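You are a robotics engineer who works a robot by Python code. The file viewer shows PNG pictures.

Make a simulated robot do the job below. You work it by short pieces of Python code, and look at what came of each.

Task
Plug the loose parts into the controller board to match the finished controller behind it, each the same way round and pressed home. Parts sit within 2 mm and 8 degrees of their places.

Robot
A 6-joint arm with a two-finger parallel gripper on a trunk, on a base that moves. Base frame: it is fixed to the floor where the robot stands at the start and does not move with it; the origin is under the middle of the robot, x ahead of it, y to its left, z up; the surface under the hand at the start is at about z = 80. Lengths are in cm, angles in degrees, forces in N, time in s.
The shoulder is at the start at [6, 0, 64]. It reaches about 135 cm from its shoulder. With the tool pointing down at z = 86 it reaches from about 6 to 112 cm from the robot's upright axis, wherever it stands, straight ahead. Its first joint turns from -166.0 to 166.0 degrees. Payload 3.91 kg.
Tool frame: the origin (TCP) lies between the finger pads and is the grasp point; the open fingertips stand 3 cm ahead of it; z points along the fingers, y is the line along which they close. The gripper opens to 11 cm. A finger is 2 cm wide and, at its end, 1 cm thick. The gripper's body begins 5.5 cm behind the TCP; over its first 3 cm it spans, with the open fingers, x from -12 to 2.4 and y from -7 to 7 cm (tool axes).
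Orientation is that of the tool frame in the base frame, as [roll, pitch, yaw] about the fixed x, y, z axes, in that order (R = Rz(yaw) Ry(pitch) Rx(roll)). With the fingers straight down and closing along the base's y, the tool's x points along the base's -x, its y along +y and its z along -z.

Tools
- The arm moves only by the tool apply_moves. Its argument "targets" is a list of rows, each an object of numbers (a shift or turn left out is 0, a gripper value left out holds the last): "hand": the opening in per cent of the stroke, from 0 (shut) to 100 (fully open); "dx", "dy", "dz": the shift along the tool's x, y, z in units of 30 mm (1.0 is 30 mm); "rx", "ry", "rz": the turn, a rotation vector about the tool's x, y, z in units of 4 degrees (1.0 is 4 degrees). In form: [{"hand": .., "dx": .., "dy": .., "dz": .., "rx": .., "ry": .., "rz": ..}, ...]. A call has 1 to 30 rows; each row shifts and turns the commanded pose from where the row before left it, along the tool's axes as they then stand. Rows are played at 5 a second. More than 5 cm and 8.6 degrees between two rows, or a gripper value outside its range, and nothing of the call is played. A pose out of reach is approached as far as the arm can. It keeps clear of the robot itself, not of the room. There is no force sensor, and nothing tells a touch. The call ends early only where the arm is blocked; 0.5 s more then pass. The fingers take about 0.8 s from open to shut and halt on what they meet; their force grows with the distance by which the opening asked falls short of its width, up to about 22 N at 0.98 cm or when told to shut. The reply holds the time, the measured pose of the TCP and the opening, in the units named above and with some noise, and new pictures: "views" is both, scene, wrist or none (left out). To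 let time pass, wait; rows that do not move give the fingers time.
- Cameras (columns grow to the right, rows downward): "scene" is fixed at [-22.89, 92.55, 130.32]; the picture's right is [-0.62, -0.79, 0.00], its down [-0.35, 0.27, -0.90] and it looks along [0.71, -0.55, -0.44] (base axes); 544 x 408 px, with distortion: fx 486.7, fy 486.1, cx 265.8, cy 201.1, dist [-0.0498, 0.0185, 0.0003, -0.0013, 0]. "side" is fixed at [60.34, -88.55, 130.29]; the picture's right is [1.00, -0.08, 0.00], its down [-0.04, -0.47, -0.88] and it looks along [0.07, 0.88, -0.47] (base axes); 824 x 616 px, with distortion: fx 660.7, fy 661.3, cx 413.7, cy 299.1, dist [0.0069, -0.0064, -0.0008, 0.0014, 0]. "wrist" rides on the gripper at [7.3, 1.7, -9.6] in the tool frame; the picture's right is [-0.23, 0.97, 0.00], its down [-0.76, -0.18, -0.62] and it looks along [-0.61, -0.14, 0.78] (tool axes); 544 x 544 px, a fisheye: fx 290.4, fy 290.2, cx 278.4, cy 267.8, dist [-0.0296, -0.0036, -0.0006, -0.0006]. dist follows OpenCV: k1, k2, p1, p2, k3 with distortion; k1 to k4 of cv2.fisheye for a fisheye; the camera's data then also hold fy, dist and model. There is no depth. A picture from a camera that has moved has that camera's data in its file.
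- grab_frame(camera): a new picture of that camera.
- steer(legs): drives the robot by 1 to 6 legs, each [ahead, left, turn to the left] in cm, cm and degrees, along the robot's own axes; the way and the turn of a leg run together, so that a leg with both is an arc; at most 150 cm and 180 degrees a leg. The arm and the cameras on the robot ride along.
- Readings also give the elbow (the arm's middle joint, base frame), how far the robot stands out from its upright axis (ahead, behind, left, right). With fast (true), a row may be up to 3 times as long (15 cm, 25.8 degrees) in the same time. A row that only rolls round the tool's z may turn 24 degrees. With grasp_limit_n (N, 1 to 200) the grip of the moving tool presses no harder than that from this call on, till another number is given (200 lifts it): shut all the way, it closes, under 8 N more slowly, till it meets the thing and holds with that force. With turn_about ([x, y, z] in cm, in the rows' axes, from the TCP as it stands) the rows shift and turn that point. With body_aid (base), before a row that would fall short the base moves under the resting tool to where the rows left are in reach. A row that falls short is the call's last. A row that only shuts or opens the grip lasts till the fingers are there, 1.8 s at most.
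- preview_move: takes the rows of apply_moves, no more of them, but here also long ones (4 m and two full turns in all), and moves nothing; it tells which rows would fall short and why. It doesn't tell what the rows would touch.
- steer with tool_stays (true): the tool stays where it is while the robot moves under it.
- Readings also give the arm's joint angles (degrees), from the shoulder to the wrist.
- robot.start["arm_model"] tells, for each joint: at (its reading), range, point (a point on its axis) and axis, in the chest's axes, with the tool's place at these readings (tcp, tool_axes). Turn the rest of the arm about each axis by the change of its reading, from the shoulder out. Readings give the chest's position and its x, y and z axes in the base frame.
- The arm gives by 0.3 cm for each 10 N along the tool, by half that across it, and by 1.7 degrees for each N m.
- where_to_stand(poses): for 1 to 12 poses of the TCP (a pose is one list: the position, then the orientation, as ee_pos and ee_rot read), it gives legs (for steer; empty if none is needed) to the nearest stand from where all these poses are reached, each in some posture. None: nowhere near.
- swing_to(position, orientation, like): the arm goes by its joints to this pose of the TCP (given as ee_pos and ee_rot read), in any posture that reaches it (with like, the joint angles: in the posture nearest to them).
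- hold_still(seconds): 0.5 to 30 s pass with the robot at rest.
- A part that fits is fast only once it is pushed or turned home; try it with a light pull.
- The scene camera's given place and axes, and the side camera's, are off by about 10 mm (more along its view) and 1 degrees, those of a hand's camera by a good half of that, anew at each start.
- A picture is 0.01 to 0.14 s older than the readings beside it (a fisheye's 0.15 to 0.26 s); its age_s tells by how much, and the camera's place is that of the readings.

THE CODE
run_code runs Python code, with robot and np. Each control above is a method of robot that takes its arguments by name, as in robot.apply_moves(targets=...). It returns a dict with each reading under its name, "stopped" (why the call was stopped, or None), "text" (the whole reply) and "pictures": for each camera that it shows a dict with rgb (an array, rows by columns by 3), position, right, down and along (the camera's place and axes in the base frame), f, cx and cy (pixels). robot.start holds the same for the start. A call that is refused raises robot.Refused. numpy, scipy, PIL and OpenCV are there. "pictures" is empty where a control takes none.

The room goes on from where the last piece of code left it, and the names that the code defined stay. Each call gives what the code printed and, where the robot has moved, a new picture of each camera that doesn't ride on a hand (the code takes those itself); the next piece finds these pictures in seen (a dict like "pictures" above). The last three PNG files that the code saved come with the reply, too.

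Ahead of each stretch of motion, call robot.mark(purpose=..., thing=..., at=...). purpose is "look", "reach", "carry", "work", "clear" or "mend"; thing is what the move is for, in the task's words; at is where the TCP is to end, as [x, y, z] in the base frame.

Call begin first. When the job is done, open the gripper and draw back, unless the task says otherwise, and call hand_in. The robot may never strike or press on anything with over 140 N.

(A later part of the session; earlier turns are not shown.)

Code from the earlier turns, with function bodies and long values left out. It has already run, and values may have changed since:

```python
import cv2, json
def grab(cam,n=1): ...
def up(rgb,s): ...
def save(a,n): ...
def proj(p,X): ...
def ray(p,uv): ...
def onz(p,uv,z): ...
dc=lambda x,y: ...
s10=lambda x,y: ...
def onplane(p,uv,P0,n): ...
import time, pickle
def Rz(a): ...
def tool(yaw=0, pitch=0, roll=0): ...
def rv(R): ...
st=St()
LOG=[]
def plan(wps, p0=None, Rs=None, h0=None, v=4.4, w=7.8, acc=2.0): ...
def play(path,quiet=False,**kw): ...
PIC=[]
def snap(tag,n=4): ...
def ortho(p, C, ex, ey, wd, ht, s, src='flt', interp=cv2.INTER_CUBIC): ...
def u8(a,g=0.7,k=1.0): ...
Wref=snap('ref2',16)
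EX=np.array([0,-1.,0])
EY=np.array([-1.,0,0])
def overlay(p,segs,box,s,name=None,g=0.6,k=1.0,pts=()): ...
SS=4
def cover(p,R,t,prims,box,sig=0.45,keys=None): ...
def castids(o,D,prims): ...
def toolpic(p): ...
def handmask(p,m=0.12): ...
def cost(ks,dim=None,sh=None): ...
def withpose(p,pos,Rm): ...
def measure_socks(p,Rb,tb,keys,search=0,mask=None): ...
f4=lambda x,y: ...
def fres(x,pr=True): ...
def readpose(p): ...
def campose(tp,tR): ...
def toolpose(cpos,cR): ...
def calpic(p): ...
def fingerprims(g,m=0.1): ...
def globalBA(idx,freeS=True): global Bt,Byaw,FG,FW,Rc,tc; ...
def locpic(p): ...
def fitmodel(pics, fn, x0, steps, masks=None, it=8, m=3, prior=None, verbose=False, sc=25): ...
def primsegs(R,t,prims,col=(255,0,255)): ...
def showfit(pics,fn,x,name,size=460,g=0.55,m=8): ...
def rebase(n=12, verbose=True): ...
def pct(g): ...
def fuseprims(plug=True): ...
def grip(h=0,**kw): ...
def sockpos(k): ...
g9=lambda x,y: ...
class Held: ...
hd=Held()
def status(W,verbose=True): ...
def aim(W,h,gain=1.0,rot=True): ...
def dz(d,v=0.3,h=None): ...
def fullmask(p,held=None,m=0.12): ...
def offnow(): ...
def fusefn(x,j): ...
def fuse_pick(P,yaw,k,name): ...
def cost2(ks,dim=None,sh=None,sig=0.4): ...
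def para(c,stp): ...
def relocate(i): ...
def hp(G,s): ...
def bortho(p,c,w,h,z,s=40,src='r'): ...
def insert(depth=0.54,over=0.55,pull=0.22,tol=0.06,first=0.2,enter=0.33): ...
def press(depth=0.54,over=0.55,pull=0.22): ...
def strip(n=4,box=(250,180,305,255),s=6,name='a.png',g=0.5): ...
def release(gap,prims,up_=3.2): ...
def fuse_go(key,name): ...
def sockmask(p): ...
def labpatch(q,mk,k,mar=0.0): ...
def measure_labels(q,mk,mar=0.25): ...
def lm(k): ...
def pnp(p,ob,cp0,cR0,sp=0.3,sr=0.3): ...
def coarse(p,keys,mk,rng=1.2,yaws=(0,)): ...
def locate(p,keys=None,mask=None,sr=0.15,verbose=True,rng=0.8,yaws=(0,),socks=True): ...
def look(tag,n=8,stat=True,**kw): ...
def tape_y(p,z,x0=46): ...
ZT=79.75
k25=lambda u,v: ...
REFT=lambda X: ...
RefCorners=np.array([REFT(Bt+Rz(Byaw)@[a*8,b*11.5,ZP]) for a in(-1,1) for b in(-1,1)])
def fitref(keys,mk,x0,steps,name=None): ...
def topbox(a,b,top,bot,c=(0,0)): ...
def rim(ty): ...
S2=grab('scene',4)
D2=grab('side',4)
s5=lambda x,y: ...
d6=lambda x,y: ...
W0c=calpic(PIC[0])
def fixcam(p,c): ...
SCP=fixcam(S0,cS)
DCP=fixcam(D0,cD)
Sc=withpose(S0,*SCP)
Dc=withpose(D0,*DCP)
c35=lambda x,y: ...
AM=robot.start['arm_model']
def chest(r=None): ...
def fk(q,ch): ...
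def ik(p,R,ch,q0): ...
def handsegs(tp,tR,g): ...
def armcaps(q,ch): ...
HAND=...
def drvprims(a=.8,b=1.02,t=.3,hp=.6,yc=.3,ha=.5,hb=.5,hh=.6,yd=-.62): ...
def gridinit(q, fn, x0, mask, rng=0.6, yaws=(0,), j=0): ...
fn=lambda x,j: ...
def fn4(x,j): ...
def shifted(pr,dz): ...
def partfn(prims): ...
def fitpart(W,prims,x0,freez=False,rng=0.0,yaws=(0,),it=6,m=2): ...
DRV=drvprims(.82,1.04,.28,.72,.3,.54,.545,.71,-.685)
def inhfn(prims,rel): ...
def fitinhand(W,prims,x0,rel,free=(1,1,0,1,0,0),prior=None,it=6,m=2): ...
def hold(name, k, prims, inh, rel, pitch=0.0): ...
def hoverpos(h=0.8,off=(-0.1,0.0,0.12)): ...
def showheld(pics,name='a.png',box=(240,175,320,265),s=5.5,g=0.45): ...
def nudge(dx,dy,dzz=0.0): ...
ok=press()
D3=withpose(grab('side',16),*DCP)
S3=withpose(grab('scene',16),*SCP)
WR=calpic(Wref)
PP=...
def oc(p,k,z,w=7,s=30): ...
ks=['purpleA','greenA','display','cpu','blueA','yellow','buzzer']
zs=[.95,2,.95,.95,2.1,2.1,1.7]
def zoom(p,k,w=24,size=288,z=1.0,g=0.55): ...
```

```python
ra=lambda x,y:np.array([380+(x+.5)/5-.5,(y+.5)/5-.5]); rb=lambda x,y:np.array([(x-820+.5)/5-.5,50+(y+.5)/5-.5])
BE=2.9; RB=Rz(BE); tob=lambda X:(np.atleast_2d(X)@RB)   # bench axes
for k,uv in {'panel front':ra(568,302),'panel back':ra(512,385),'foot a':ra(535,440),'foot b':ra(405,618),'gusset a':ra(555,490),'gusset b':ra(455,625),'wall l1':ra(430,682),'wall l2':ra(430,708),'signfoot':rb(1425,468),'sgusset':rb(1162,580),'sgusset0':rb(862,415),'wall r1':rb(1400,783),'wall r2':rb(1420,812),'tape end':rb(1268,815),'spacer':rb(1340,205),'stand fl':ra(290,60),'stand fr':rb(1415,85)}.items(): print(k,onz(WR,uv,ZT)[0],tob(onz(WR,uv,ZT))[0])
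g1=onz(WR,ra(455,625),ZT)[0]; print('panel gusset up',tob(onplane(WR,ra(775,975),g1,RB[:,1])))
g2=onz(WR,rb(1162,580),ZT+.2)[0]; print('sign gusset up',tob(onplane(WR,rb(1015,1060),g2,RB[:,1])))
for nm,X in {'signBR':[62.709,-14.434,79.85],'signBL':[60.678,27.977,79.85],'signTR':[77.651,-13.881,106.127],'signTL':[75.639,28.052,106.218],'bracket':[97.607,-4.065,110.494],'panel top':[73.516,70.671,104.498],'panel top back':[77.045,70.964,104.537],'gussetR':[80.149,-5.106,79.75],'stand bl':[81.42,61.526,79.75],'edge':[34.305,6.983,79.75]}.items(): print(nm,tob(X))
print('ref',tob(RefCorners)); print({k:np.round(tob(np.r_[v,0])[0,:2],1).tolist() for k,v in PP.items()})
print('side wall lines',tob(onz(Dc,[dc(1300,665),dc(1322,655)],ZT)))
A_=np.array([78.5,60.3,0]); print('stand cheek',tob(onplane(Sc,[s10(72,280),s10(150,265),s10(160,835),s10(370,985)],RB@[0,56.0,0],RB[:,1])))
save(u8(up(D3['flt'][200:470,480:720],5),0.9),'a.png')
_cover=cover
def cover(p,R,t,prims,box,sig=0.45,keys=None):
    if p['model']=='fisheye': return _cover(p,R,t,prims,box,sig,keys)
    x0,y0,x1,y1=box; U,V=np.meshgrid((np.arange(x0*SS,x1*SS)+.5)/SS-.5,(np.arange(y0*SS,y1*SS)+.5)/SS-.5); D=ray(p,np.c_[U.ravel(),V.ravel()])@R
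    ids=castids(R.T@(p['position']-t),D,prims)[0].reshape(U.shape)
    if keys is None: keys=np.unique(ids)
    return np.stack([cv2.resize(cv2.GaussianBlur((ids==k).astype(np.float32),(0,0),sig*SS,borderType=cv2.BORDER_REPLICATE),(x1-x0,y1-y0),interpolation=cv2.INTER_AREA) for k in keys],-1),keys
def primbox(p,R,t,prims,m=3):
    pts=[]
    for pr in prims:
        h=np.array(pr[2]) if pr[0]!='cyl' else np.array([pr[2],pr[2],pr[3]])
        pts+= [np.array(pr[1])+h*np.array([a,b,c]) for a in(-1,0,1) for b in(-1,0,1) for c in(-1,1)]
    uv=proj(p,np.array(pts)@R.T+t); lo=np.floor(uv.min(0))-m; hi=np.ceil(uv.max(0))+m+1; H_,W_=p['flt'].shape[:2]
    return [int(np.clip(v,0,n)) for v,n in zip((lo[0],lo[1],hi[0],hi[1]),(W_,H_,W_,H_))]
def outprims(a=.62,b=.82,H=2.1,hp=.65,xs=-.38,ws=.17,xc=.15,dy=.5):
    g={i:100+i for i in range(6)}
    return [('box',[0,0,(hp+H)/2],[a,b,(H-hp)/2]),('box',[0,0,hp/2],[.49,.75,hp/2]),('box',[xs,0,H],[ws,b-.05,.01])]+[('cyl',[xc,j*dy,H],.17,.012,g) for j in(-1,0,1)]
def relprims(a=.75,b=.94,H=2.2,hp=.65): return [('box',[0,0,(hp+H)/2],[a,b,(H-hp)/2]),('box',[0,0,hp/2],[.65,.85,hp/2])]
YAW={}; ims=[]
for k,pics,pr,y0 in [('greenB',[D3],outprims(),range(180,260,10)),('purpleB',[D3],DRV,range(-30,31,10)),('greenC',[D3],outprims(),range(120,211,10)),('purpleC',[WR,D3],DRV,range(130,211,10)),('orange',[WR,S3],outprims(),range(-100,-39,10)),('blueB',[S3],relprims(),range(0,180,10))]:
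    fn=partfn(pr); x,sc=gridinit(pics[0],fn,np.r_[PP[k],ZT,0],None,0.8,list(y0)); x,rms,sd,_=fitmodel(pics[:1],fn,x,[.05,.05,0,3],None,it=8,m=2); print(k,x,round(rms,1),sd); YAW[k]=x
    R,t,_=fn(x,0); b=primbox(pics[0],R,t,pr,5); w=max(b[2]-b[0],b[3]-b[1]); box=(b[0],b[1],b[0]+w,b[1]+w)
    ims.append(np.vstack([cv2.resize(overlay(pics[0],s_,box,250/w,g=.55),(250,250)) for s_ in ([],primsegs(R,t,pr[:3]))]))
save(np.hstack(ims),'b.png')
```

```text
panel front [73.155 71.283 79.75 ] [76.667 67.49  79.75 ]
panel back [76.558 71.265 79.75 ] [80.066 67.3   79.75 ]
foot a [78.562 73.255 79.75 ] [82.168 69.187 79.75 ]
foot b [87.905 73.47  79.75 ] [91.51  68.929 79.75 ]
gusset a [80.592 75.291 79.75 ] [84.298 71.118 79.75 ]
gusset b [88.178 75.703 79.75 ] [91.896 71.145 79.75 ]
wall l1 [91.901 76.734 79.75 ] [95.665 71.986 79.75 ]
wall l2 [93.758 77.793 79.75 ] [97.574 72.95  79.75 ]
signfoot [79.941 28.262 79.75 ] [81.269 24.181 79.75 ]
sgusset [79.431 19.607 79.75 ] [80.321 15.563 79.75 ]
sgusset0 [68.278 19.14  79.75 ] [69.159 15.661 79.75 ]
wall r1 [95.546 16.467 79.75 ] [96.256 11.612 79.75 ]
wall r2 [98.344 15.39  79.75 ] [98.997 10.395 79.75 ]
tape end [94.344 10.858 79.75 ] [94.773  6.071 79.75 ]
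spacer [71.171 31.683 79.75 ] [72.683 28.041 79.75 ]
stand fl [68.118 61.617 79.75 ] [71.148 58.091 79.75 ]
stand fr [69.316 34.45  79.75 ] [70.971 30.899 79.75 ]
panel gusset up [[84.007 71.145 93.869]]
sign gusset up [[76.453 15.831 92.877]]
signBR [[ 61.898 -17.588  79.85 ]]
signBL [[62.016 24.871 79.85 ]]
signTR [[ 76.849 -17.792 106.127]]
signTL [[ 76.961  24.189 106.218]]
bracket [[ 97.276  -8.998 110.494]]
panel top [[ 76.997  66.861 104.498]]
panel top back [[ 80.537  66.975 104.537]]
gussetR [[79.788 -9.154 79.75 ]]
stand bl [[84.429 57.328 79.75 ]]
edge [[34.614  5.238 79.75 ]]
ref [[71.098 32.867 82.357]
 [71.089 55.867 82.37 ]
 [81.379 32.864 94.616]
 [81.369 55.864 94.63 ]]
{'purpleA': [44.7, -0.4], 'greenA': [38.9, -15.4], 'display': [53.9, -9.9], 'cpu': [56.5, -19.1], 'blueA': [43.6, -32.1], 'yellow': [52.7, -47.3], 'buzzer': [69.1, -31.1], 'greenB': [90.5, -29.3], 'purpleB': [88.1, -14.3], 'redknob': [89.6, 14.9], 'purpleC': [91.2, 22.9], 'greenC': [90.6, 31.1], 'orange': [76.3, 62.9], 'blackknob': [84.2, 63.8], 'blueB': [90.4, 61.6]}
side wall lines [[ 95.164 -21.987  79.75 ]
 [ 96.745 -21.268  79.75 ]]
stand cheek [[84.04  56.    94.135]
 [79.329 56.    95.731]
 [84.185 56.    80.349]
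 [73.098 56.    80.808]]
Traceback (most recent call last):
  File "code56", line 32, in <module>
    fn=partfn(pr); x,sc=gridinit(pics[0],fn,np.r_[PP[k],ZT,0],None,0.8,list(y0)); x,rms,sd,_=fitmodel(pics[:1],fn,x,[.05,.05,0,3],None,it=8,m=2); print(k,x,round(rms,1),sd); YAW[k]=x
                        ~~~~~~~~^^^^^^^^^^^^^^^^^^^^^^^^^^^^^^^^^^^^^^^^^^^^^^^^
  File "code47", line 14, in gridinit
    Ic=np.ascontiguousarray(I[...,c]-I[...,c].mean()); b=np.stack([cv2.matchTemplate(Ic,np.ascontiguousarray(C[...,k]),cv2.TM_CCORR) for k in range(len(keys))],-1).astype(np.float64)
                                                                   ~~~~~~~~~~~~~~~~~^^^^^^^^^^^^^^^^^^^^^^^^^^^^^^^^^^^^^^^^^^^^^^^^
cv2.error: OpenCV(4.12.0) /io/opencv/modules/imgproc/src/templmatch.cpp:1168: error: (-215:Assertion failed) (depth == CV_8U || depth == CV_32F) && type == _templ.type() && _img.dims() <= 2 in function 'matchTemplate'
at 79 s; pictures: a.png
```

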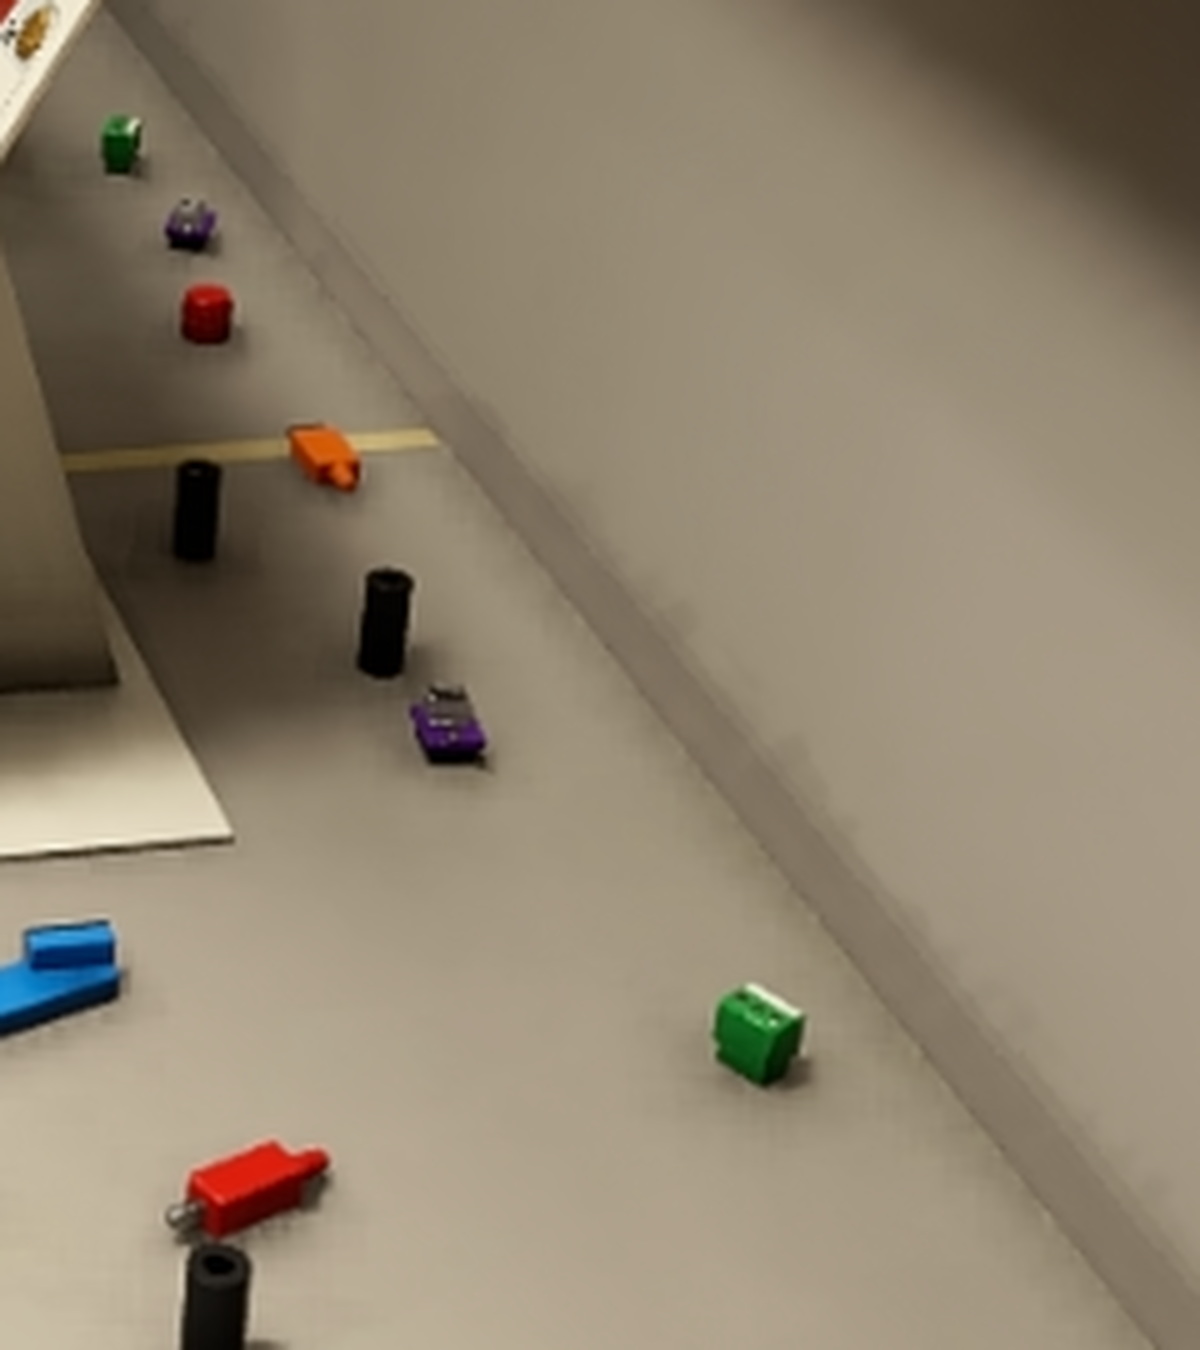

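```python
for p in (D3,S3,Dc,Sc): p['flt']=p['flt'].astype(np.float32)
YAW={}; ims=[]
for k,pics,pr,y0 in [('greenB',[D3],outprims(),range(180,260,10)),('purpleB',[D3],DRV,range(-30,31,10)),('greenC',[D3],outprims(),range(120,211,10)),('purpleC',[WR,D3],DRV,range(130,211,10)),('orange',[WR,S3],outprims(),range(-100,-39,10)),('blueB',[S3],relprims(),range(0,180,10))]:
    fn=partfn(pr); x,sc=gridinit(pics[0],fn,np.r_[PP[k],ZT,0],None,0.8,list(y0)); x,rms,sd,_=fitmodel(pics[:1],fn,x,[.05,.05,0,3],None,it=8,m=2); print(k,x,round(rms,1),sd); YAW[k]=x
    R,t,_=fn(x,0); b=primbox(pics[0],R,t,pr,5); w=max(b[2]-b[0],b[3]-b[1]); box=(b[0],b[1],b[0]+w,b[1]+w)
    ims.append(np.vstack([cv2.resize(overlay(pics[0],s_,box,250/w,g=.55),(250,250)) for s_ in ([],primsegs(R,t,pr[:3]))]))
save(np.hstack(ims),'b.png')
```

```text
greenB [ 91.644 -25.203  79.75  208.241] 19.2 [0.007 0.01  0.    0.86 ]
purpleB [ 88.522 -10.323  79.75   -5.239] 21.9 [0.016 0.023 0.    1.05 ]
greenC [ 88.621  34.428  79.75  157.416] 14.9 [0.018 0.039 0.    1.631]
purpleC [ 90.118  27.847  79.75  157.192] 17.3 [0.018 0.015 0.    1.385]
orange [ 72.922  66.514  79.75  -68.019] 19.7 [0.01  0.008 0.    0.661]
blueB [ 86.728  66.019  79.75  142.738] 16.3 [0.037 0.023 0.    1.883]
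at 79 s; pictures: b.png
```

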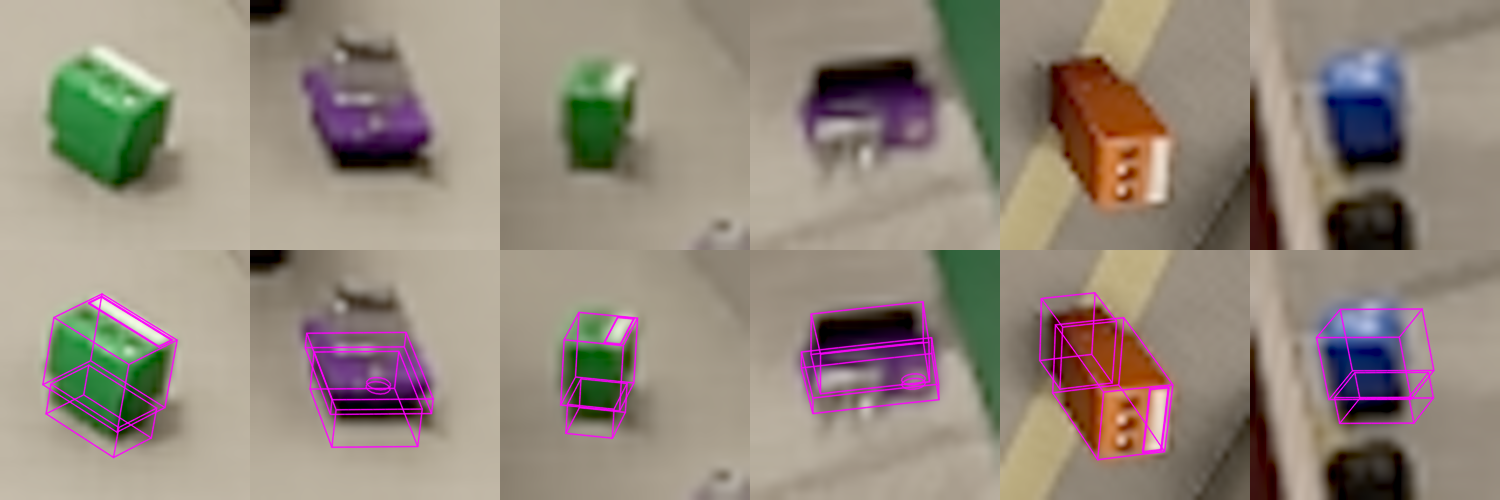

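```python
def rect(u0,u1,z0,z1): return [(u0,z0),(u1,z0),(u1,z1),(u0,z1)]
ENV={'wall':(rect(97.0,120,0,200),-200,200),'table':(rect(34.6,95.3,75.5,79.75),-130,130),
'sign':([(61.8,79.75),(62.5,79.75),(77.4,106.0),(76.8,106.4)],-17.9,24.9),'signfoot':(rect(62,81.4,79,80.1),-17.9,24.9),
'gusR':([(62,79.8),(80.4,79.8),(74,101)],-9.5,-8.8),'gusL':([(62,79.8),(80.4,79.8),(74,101)],15.3,16.0),
'shelf':(rect(84.2,97.3,119.4,121.8),-110,1.0),'bracket':(rect(96.3,97.3,110.3,119.6),-10,-8),'bracket2':(rect(87,97.3,118.8,119.6),-10,-8),
'standbase':(rect(71,84.6,79,80.7),30.8,58.2),'stand':([(69.6,80),(84.3,80),(84.3,95.2),(78.6,95.4),(69.2,84.6)],32.6,56.3),
'panel':(rect(76.6,80.6,79,104.7),66.9,130),'panelknobs':(rect(73.5,77,96,103),71,130),'panelgus':([(80.5,80),(92,80),(80.5,100.5)],70.8,71.5),'panelfoot':(rect(80,91.7,79,80.1),68.9,130),'tall':(rect(76,82,79,140),84,130),
'board':(rect(40.6,57,79,83.7),35.8,59.0),'sign2':([(72,79.75),(92,79.75),(87,104)],-125,-72)}
CYL={'spacer1':(88.28,-4.6,.65,83.0),'spacer2':(84.4,3.1,.65,83.0),'spacer3':(71.2,31.7,.65,83),'pinA':(54,79.9,.3,89),'pinB':(44.6,86.6,.3,89),'woodpin':(51.7,-27.6,.4,87.6),'tray':(62,69,7,82.6),'servo':(42.2,-6.2,2.6,84)}
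for k,uv,h in [('pinC',dc(990,1162),8.3),('pinD',dc(1018,1248),8.3),('spacer4',dc(1006,910),3.2),('spacer5',dc(295,1083),3.2),('spacer6',dc(571,447),3.2)]:
    X=onz(Dc,uv,ZT)[0]; CYL[k]=(X[0],X[1],.65,ZT+h)
print({k:np.round(v,1).tolist() for k,v in CYL.items()},onz(Dc,[dc(300,615),dc(403,835),dc(438,880),dc(627,795),dc(590,760)],ZT))
LOOSE={k:v for k,v in PP.items()}
def polysdf(P,poly):
    V=np.array(poly,float); d=np.full(len(P),1e9); ins=np.ones(len(P),bool)
    for i in range(len(V)):
        a,b=V[i],V[(i+1)%len(V)]; e=b-a; w=P-a; t=np.clip(w@e/(e@e),0,1); d=np.minimum(d,((w-t[:,None]*e)**2).sum(1)); ins&=(e[0]*w[:,1]-e[1]*w[:,0])>=0
    return np.where(ins,-1,1)*np.sqrt(d)
def envdist(X,rad,skip=(),isf=None):
    B=X@RB; out={}; lo,hi=B.min(0)-12,B.max(0)+12
    for k,(poly,v0,v1) in ENV.items():
        if k in skip or v1<lo[1] or v0>hi[1]: continue
        V=np.array(poly)
        if V[:,0].min()>hi[0] or V[:,0].max()<lo[0]: continue
        a=polysdf(B[:,[0,2]],poly); b=np.maximum(v0-B[:,1],B[:,1]-v1); d=np.where((a>0)|(b>0),np.hypot(np.maximum(a,0),np.maximum(b,0)),np.maximum(a,b))-rad
        if isf is not None and k in('table','board'): d=np.where(isf,99,d)
        out[k]=d
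    for k,(x,y,r,z) in list(CYL.items())+[(k,(v[0],v[1],1.2,82.0)) for k,v in LOOSE.items()]:
        if k in skip: continue
        a=np.hypot(X[:,0]-x,X[:,1]-y)-r; b=X[:,2]-z; out[k]=np.where((a>0)|(b>0),np.hypot(np.maximum(a,0),np.maximum(b,0)),np.maximum(a,b))-rad
    return out
def surf(prims,s=0.9):
    P=[]; N=[]
    for n,pr in enumerate(prims):
        if pr[0]=='box':
            g=[np.linspace(-h,h,max(2,int(np.ceil(2*h/s))+1)) for h in pr[2]]; M=np.stack(np.meshgrid(*g,indexing='ij'),-1).reshape(-1,3); M=M[(np.abs(M)>np.array(pr[2])-1e-6).any(1)]+pr[1]
        else:
            a=np.linspace(0,2*np.pi,20,endpoint=False); M=np.array([[pr[2]*np.cos(t),pr[2]*np.sin(t),z] for t in a for z in np.linspace(-pr[3],pr[3],6)])+pr[1]
        P.append(M); N+=[n]*len(M)
    return np.vstack(P),np.array(N)
HP,HN=surf(HAND,1.1); HNAME=['rail','body','flange','brown','bracket','camera','plug']
_FC={}
def clearance(p,R,gap,q=None,ch=None,skip=(),top=3):
    g=round(gap,1)
    if g not in _FC: _FC[g]=surf(fingerprims(g,0)[:4],0.9)[0]
    X=np.vstack([HP,_FC[g]])@R.T+p; rad=np.zeros(len(X)); nm=[HNAME[i] for i in HN]+['finger']*len(_FC[g])
    if q is not None:
        for k,(a,b,r) in armcaps(q,ch).items():
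            n=int(np.linalg.norm(b-a)/1.5)+2; X=np.vstack([X,np.linspace(a,b,n)]); rad=np.r_[rad,np.full(n,r)]; nm+=[k]*n
    else:
        X=np.vstack([X,p-R[:,2]*20.7]); rad=np.r_[rad,5.2]; nm+=['wrist']
    nm=np.array(nm); D=envdist(X,rad,skip,nm=='finger'); L=sorted([(round(float(d.min()),1),str(nm[d.argmin()]),k) for k,d in D.items()])
    return L[:top]
def gpose(P,phi,rel,pitch,zlow,cen=(0,0),xo=0.0,roll=0.0):
    # rel: turn of the part against the tool's yaw; zlow: height of the lowest finger corner over the part's bottom
    R=tool(phi-rel,pitch,roll); c=np.r_[P[:2],ZT]+Rz(phi)@np.r_[cen,0]; tip=c+[0,0,zlow+abs(np.sin(np.radians(pitch)))]+Rz(phi-rel)@[xo,0,0]
    return tip-R[:,2]*3,R
def basech(u,v):
    b=RB@[u,v,0]; return b+RB@[6.16,0,63.86],RB
def qseed(p,R,ch):
    w=ch[1].T@(p-R[:,2]*20.7-ch[0]); az=np.degrees(np.arctan2(w[1],w[0])); yaw=np.degrees(np.arctan2(*( (ch[1].T@R[:,1])[[0,1]]*[-1,1]))); q7=(az-yaw+180)%360-180
    return [-az,25,0,75,0,75,q7]
HARD={'greenB':(np.array([91.8,-24.9]),208,.85,(0,0),2.6),'purpleB':(np.array([88.6,-10.0]),-3,1.07,(0,.3),2.0),'redknob':(np.array([88.7,19.4]),0,.6,(0,0),2.8),'purpleC':(np.array([90.0,27.7]),157,1.07,(0,.3),2.0),'greenC':(np.array([88.8,35.2]),157,.85,(0,0),2.6),'orange':(np.array([72.95,66.55]),-68,.85,(0,0),2.6),'blackknob':(np.array([80.9,68]),0,.6,(0,0),2.8),'blueB':(np.array([86.9,66.05]),76,.85,(0,0),2.8)}
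t0=time.time(); CAND={}
for k,(P,phi,zl,cen,gap) in HARD.items():
    res=[]
    for rel in (range(0,360,15) if 'knob' in k else (0,90,180,270)):
        for pitch in range(-45,46,5):
            p,R=gpose(P,phi,rel,pitch,zl,cen); c=clearance(p,R,gap,skip=(k,),top=2); res.append((c[0][0],(phi-rel+180)%360-180,pitch,c))
    res.sort(key=lambda r:-(min(r[0],2.5)-abs(r[2])*0.02)); CAND[k]=res; print(k)
    for r in res[:5]: print('   ',r)
print(time.time()-t0)
```

```text
{'spacer1': [88.3, -4.6, 0.6, 83.0], 'spacer2': [84.4, 3.1, 0.6, 83.0], 'spacer3': [71.2, 31.7, 0.6, 83.0], 'pinA': [54.0, 79.9, 0.3, 89.0], 'pinB': [44.6, 86.6, 0.3, 89.0], 'woodpin': [51.7, -27.6, 0.4, 87.6], 'tray': [62.0, 69.0, 7.0, 82.6], 'servo': [42.2, -6.2, 2.6, 84.0], 'pinC': [72.5, -47.0, 0.6, 88.0], 'pinD': [72.6, -50.6, 0.6, 88.0], 'spacer4': [76.1, -34.1, 0.6, 83.0], 'spacer5': [46.5, -40.7, 0.6, 83.0], 'spacer6': [57.3, 13.4, 0.6, 83.0]} [[ 41.843  -6.333  79.75 ]
 [ 49.4   -26.312  79.75 ]
 [ 51.246 -29.6    79.75 ]
 [ 59.908 -24.441  79.75 ]
 [ 58.166 -21.513  79.75 ]]
greenB
    (1.9, -152, -25, [(1.9, 'camera', 'wall'), (3.0, 'brown', 'spacer4')])
    (1.9, -152, -30, [(1.9, 'brown', 'table'), (2.1, 'brown', 'spacer4')])
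    (1.9, 28, 45, [(1.9, 'camera', 'spacer4'), (2.2, 'brown', 'wall')])
    (1.5, -62, 40, [(1.5, 'brown', 'wall'), (2.2, 'camera', 'purpleB')])
    (1.1, -62, 35, [(1.1, 'brown', 'wall'), (3.4, 'camera', 'purpleB')])
purpleB
    (1.8, -93, 0, [(1.8, 'rail', 'wall'), (3.5, 'finger', 'spacer1')])
    (1.8, 87, 0, [(1.8, 'rail', 'wall'), (3.5, 'finger', 'spacer1')])
    (1.9, -93, -5, [(1.9, 'rail', 'wall'), (3.5, 'finger', 'spacer1')])
    (1.9, 87, 5, [(1.9, 'rail', 'wall'), (3.5, 'finger', 'spacer1')])
    (2.1, -93, -20, [(2.1, 'rail', 'wall'), (2.2, 'brown', 'greenB')])
redknob
    (2.2, 135, -15, [(2.2, 'rail', 'wall'), (3.2, 'wrist', 'sign')])
    (2.2, 135, -20, [(2.2, 'wrist', 'sign'), (2.7, 'rail', 'wall')])
    (1.9, -120, -20, [(1.9, 'rail', 'wall'), (2.0, 'brown', 'spacer2')])
    (1.6, 135, -10, [(1.6, 'rail', 'wall'), (3.8, 'finger', 'purpleC')])
    (1.5, 150, -15, [(1.5, 'brown', 'gusL'), (2.2, 'wrist', 'sign')])
purpleC
    (1.3, 67, 45, [(1.3, 'brown', 'wall'), (2.4, 'body', 'gusL')])
    (0.8, 67, 40, [(0.8, 'brown', 'wall'), (3.0, 'body', 'gusL')])
    (0.7, -113, -35, [(0.7, 'brown', 'signfoot'), (0.8, 'rail', 'wall')])
    (0.5, -113, -30, [(0.5, 'rail', 'wall'), (1.8, 'brown', 'signfoot')])
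    (0.2, -113, -25, [(0.2, 'rail', 'wall'), (2.9, 'brown', 'signfoot')])
greenC
    (1.5, 67, 40, [(1.5, 'brown', 'wall'), (1.9, 'camera', 'gusL')])
    (1.0, 67, 35, [(1.0, 'brown', 'wall'), (1.5, 'rail', 'stand')])
    (1.2, 67, 45, [(1.2, 'camera', 'gusL'), (2.0, 'brown', 'wall')])
    (0.8, -113, -30, [(0.8, 'rail', 'stand'), (1.2, 'rail', 'wall')])
    (0.5, 67, 30, [(0.5, 'brown', 'wall'), (0.8, 'rail', 'stand')])
orange
    (-1.1, -158, 0, [(-1.1, 'wrist', 'panel'), (-0.9, 'rail', 'stand')])
    (-1.1, 22, 0, [(-1.1, 'wrist', 'panel'), (-0.9, 'rail', 'stand')])
    (-1.2, -158, -5, [(-1.2, 'rail', 'stand'), (0.1, 'rail', 'panel')])
    (-1.2, 22, 5, [(-1.2, 'rail', 'stand'), (0.1, 'rail', 'panel')])
    (-1.4, -158, -10, [(-1.4, 'rail', 'stand'), (0.8, 'rail', 'panel')])
blackknob
    (-0.2, -60, -5, [(-0.2, 'camera', 'panelgus'), (-0.0, 'camera', 'panel')])
    (-0.4, -165, 0, [(-0.4, 'wrist', 'panel'), (-0.3, 'rail', 'panelgus')])
    (-0.3, -165, 5, [(-0.3, 'rail', 'panelgus'), (0.3, 'rail', 'stand')])
    (-0.4, -180, 0, [(-0.4, 'wrist', 'panel'), (-0.1, 'rail', 'panelgus')])
    (-0.4, 15, 0, [(-0.4, 'wrist', 'panel'), (-0.3, 'rail', 'panelgus')])
blueB
    (-0.5, 76, 0, [(-0.5, 'rail', 'wall'), (-0.2, 'camera', 'stand')])
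    (-0.5, 76, 5, [(-0.5, 'camera', 'stand'), (-0.3, 'rail', 'wall')])
    (-0.8, 76, -5, [(-0.8, 'rail', 'wall'), (0.1, 'camera', 'stand')])
    (-0.8, -104, 5, [(-0.8, 'brown', 'stand'), (-0.8, 'rail', 'wall')])
    (-1.0, -104, 0, [(-1.0, 'brown', 'stand'), (-0.5, 'rail', 'wall')])
17.339218139648438
at 79 s; pictures: none, as the robot has not moved
```

```python
q=toolpic(PIC[3])
print('rail corners',onplane(q,[k25(188,890),k25(1268,738),k25(133,1030),k25(1357,905)],[2.4,0,0],np.array([1.,0,0])))
print('teal corners',onplane(q,[k25(140,1058),k25(1340,945)],[2.5,0,0],np.array([1.,0,0])))
HAND=[('box',[0,0,-6.4],[2.4,6.3,.9]),('box',[0,0,-8.9],[2.55,6.3,1.6]),('cyl',[0,0,-13.7],3.3,3.2),('box',[-10.0,0,-7.9],[1.85,3.3,3.2]),('box',[-5.5,0,-12.7],[4.1,1.4,1.3]),('box',[7.9,1.8,-10.3],[1.5,1.5,1.5]),('box',[-3.4,0,-8.8],[.9,1.5,1.9])]
S4=withpose(grab('scene',8),*SCP); D4=withpose(grab('side',8),*DCP); ims=[]
for pic,p,box in ((S4,PIC[-1],(135,95,255,255)),(D4,PIC[-1],(245,60,365,220)),(withpose(S2,*SCP),[p for p in PIC if p['tag']=='pull'][-2],(160,105,280,265)),(withpose(D2,*DCP),[p for p in PIC if p['tag']=='pull'][-2],(225,65,345,225))):
    tp,tR=toolpose(*p['loc']); ims.append(np.vstack([overlay(pic,[],box,3.4,g=0.55),overlay(pic,handsegs(tp,tR,p['gap']),box,3.4,g=0.55)]))
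save(np.hstack(ims),'a.png')
```

```text
rail corners [[ 2.4   -5.309 -5.626]
 [ 2.4    5.446 -5.703]
 [ 2.4   -5.31  -7.481]
 [ 2.4    5.384 -7.488]]
teal corners [[ 2.5   -4.866 -7.796]
 [ 2.5    4.968 -7.747]]
at 79 s; pictures: a.png
```

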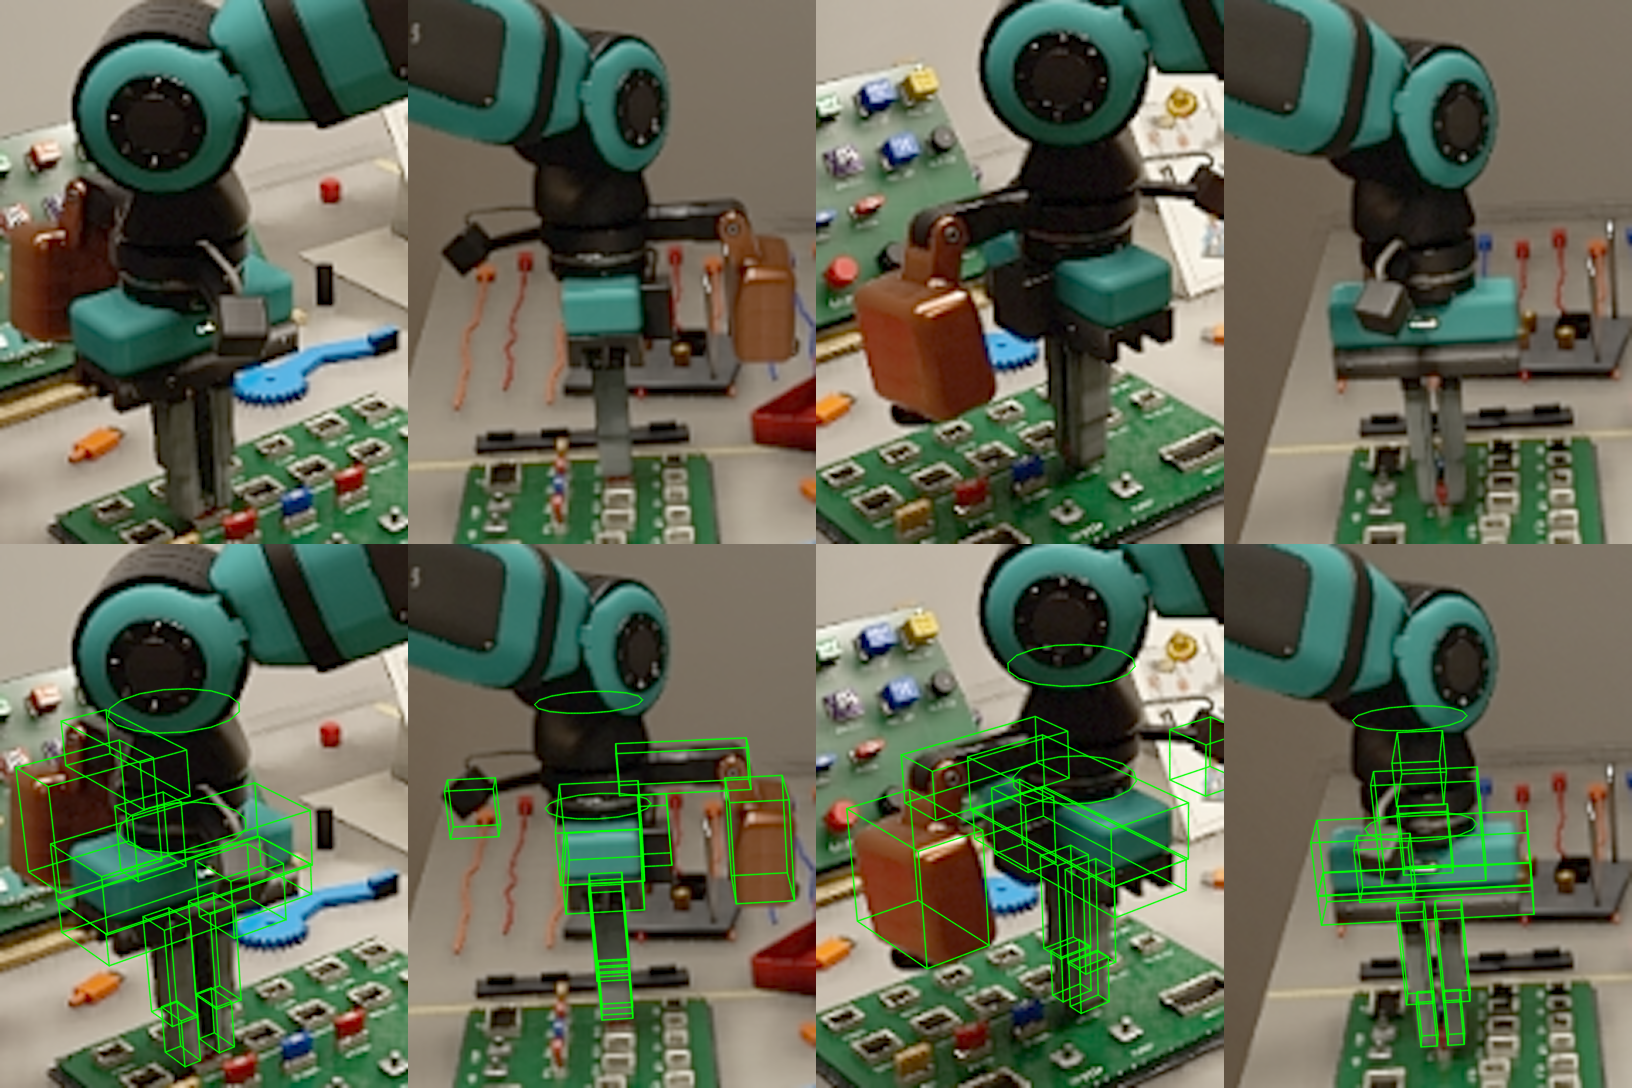

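```python
HAND=[('box',[0,0,-6.5],[2.4,5.5,1.0]),('box',[0,0,-9.0],[2.55,5.5,1.5]),('cyl',[0,0,-13.7],3.3,3.2),('box',[-10.0,0,-7.9],[1.85,3.3,3.2]),('box',[-5.5,0,-12.7],[4.1,1.4,1.3]),('box',[7.8,1.7,-10.4],[1.55,1.4,1.55]),('box',[-3.4,0,-8.8],[.9,1.5,1.9])]
HP,HN=surf(HAND,1.1)
def check(path,skip=(),gap=None,ch=None,q0=None,every=1,verbose=True):
    ch=ch or chest(); q=np.array(st.last['joint angles'] if q0 is None else q0,float); worst=[]; qs=[]
    for i,(p,R,h) in enumerate(path):
        q,e=ik(p,R,ch,q); qs.append(q)
        if e>0.3: print('ik fails at',i,e)
        if i%every==0 or i==len(path)-1: worst+=[(c[0],i)+c[1:] for c in clearance(p,R,gap or max(h*.11,1.0),q,ch,skip,top=2)]
    qs=np.array(qs); worst.sort(); seen_=set(); out=[]
    for w in worst:
        if w[2:] not in seen_: seen_.add(w[2:]); out.append(w)
    rg=np.array(AM['range']); bad=((qs<rg[:,0]-1e-3)|(qs>rg[:,1]+1e-3)).any(0)
    if verbose: print('rows',len(path),'clear',out[:4],'q end',np.round(qs[-1]),'q6 min',np.round(np.abs(qs[:,5]).min()),'LIMIT' if bad.any() else '')
    return out[0][0] if not bad.any() else -9,qs[-1]
def insert(depth=0.56,over=0.55,pull=0.22,first=0.2,enter=0.33):
    W=PIC[-1]; p_,R_=aim(W,first)
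    play(plan([dict(p=p_,R=R_,v=0.5)],acc=1.5),quiet=True); W=look('mouth',verbose=False)
    e=status(W,False)[0]
    if np.abs(e[:2]).max()>0.16:
        p_,R_=aim(W,0.12,rot=False); play(plan([dict(p=p_,R=R_,v=0.3)],acc=1),quiet=True); W=look('mouth',verbose=False)
    e,er,tp,tR=status(W,False); hd.free=(tp-st.cp)[2]
    robot.mark(purpose='work',thing=hd.name,at=(tp-[0,0,e[2]+depth]).tolist())
    p_,R_=aim(W,-enter,rot=False,gain=0.8); play(plan([dict(p=p_,R=R_,v=0.3)],acc=1),quiet=True); LOG[-1]['contact']=True
    W=look('in',verbose=False); e,er,tp,tR=status(W,False)
    for i in range(2):
        if e[2]>-enter+0.14 and np.abs(e[:2]).max()>0.035: W=nudge(*(-1.25*e[:2])); e=status(W,False)[0]
    if e[2]>-enter+0.14: print('NOT IN'); return False
    return press(depth,over,pull)
def goabove(name,key,phi,rel,zlow,cen,gap,via=(),up_=3.6,hov=2.6,pitch=0,run=True):
    G,R=gpose(np.array(PP[key]),phi,rel,pitch,zlow,cen)
    path=plan([dict(p=st.cp+[0,0,up_],v=2.0)]+list(via)+[dict(p=G+[0,0,hov+2.6],R=R,h=pct(gap)),dict(p=G+[0,0,hov],v=1.6)])
    c,_=check(path,skip=(key,),every=2)
    if run:
        assert c>0.8; robot.mark(purpose='reach',thing=name,at=G.tolist()); play(path); return snap('pre',10)
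def showpre(W,prims,x,name='a.png'):
    im=showfit([locpic(W)],partfn(prims),x,None,size=450,m=12)
    save(np.hstack([im,u8(cv2.resize(W['flt'],(900,900),interpolation=cv2.INTER_CUBIC))]),name)
DRVI=[('box',[0,0,.25],[.84,1.06,.22]),('box',[0,.3,.8],[.56,.56,.36])]
release(2.2,DRVI)
W=goabove('purple driver','purpleA',91,90,1.12,(0,.3),3.0,via=[dict(p=[46,25,91],r=.5)])
x,rms,sd=fitpart(W,DRV,np.r_[PP['purpleA'],ZT,91],rng=0.8,yaws=(-8,-4,0,4,8)); print(x,rms,fitpart(W,DRV,x,True)[0]); showpre(W,DRV,x)
```

```text
rows 18 clear [(3.0, 16, 'finger', 'servo'), (7.2, 0, 'brown', 'board'), (8.5, 0, 'brown', 'tray'), (9.7, 8, 'brown', 'sign')] q end [ -2. -19.   0. 129.   0.  70.   1.] q6 min 69.0 
t 84.6 p [44.39  1.74 86.53] err [-0.01  -0.155  0.06 ] rot err [-0.  -0.   0.2] gap 3.01 q [-2.6, -18.8, 0.0, 128.9, 0.0, 69.9, 1.3]
[44.855  2.047 79.75  91.573] 23.78786016104316 [44.846  2.042 79.766 91.6  ]
at 85 s; pictures: scene, side, a.png
```

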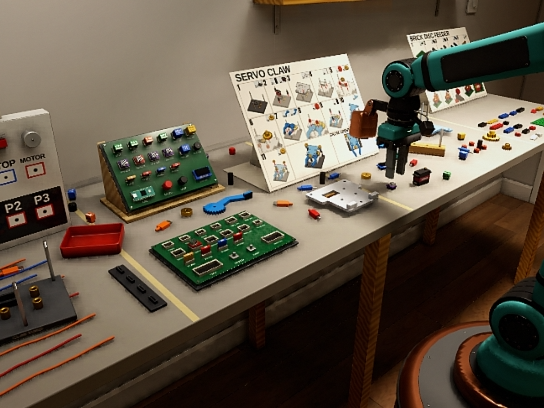

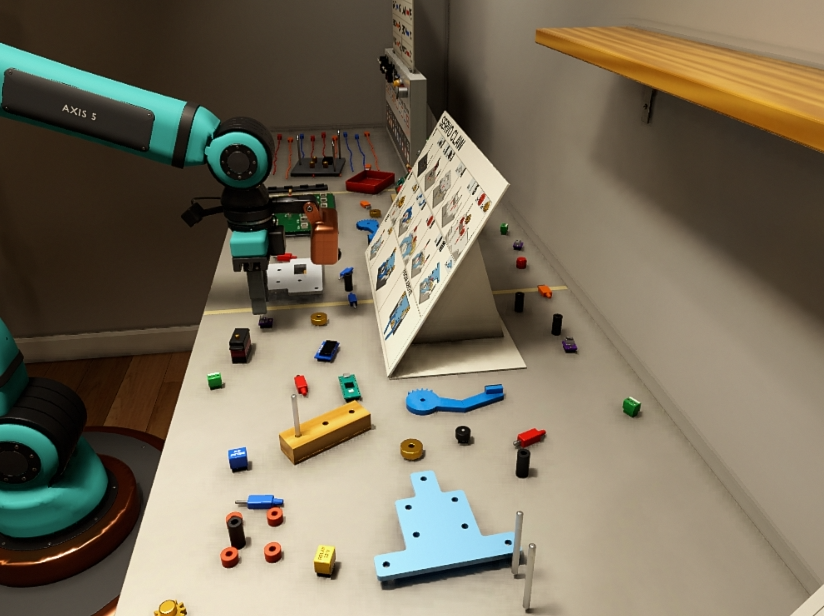

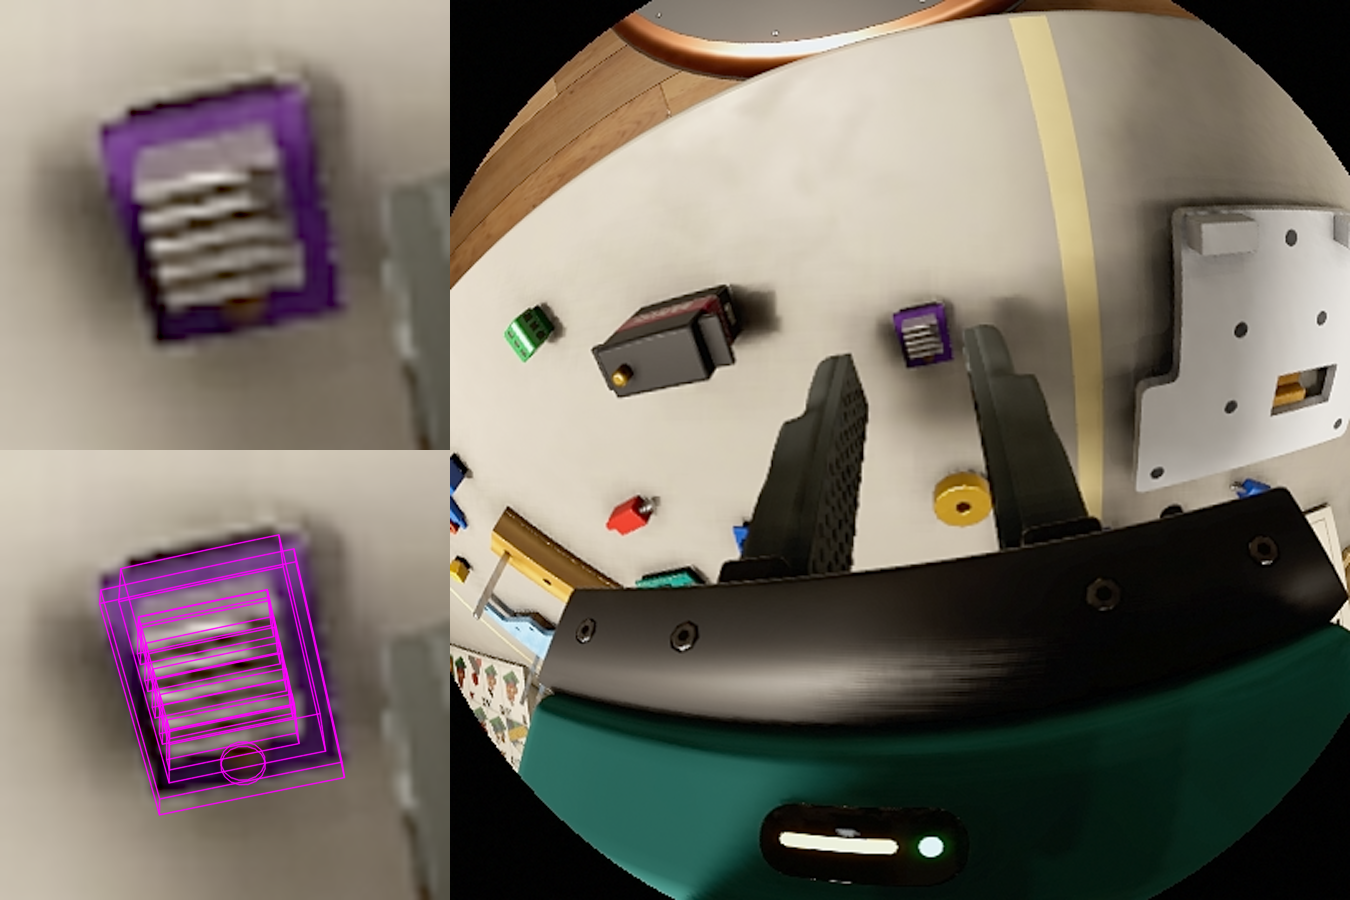

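```python
def fitbest(W,prims,x0,rng=0.0,yaws=(0,),starts=((0,0),(0,.25),(0,-.25),(.2,0),(-.2,0))):
    q=locpic(W); mk=handmask(W,0.06); fn=partfn(prims); x=np.array(x0,float)
    if rng: x,sc=gridinit(q,fn,x,mk,rng,yaws)
    res=[]
    for s in starts:
        y=x.copy(); y[:3]+=Rz(x[3])@np.r_[s,0]; y,rms,sd,_=fitmodel([q],fn,y,[.03,.03,0,1],[mk],it=7,m=3); res.append((rms,y))
    res.sort(key=lambda r:r[0]); print('  fits',[(round(r,1),np.round(y[[0,1,3]],2).tolist()) for r,y in res]); return res[0][1]
x=fitbest(W,DRV,x); showpre(W,DRV,x,'b.png')
def godown(W,x,prims,rel,zlow,cen,gap,pitch=0,xo=0.0):
    tp,tR=readpose(W); off=0.5*(tp-st.cp); off[2]=0.04+0.5*off[2]
    G,R=gpose(x[:2],x[3],rel,pitch,zlow,cen,xo)
    play(plan([dict(p=G-off,R=R,h=pct(gap),v=1.0)],acc=1.5),quiet=True)
    W=snap('at',10); y=fitbest(W,prims,x,starts=((0,0),(0,.2),(0,-.2))); tp,tR=readpose(W); yz=fitpart(W,prims,y,True)[0]
    inh=tR.T@(y[:3]-tp); print('at',y,'in tool',inh,'with free z',tR.T@(yz[:3]-tp),'yaw err',rv(tR@tool(y[3]-rel,pitch).T))
    showfit([calpic(W)],partfn(prims),y,'a.png',size=500,m=16); return W,y,inh
W,y,inh=godown(W,x,DRV,90,1.14,(0,.3),2.3)
```

```text
fits [(np.float64(25.3), [44.85, 2.04, 91.6]), (np.float64(25.6), [45.06, 2.01, 91.1]), (np.float64(25.7), [44.85, 2.09, 91.56]), (np.float64(25.8), [44.86, 2.02, 91.7]), (np.float64(32.9), [44.61, 2.04, 91.7])]
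  fits [(np.float64(23.8), [44.93, 2.03, 90.56]), (np.float64(25.3), [45.07, 2.0, 90.54]), (np.float64(33.0), [44.67, 2.04, 91.14])]
at [44.931  2.03  79.75  90.556] in tool [-0.307  0.009  4.228] with free z [-0.227  0.022  4.089] yaw err [-0.022  0.315  1.214]
at 86 s; pictures: scene, side, b.png, a.png
```

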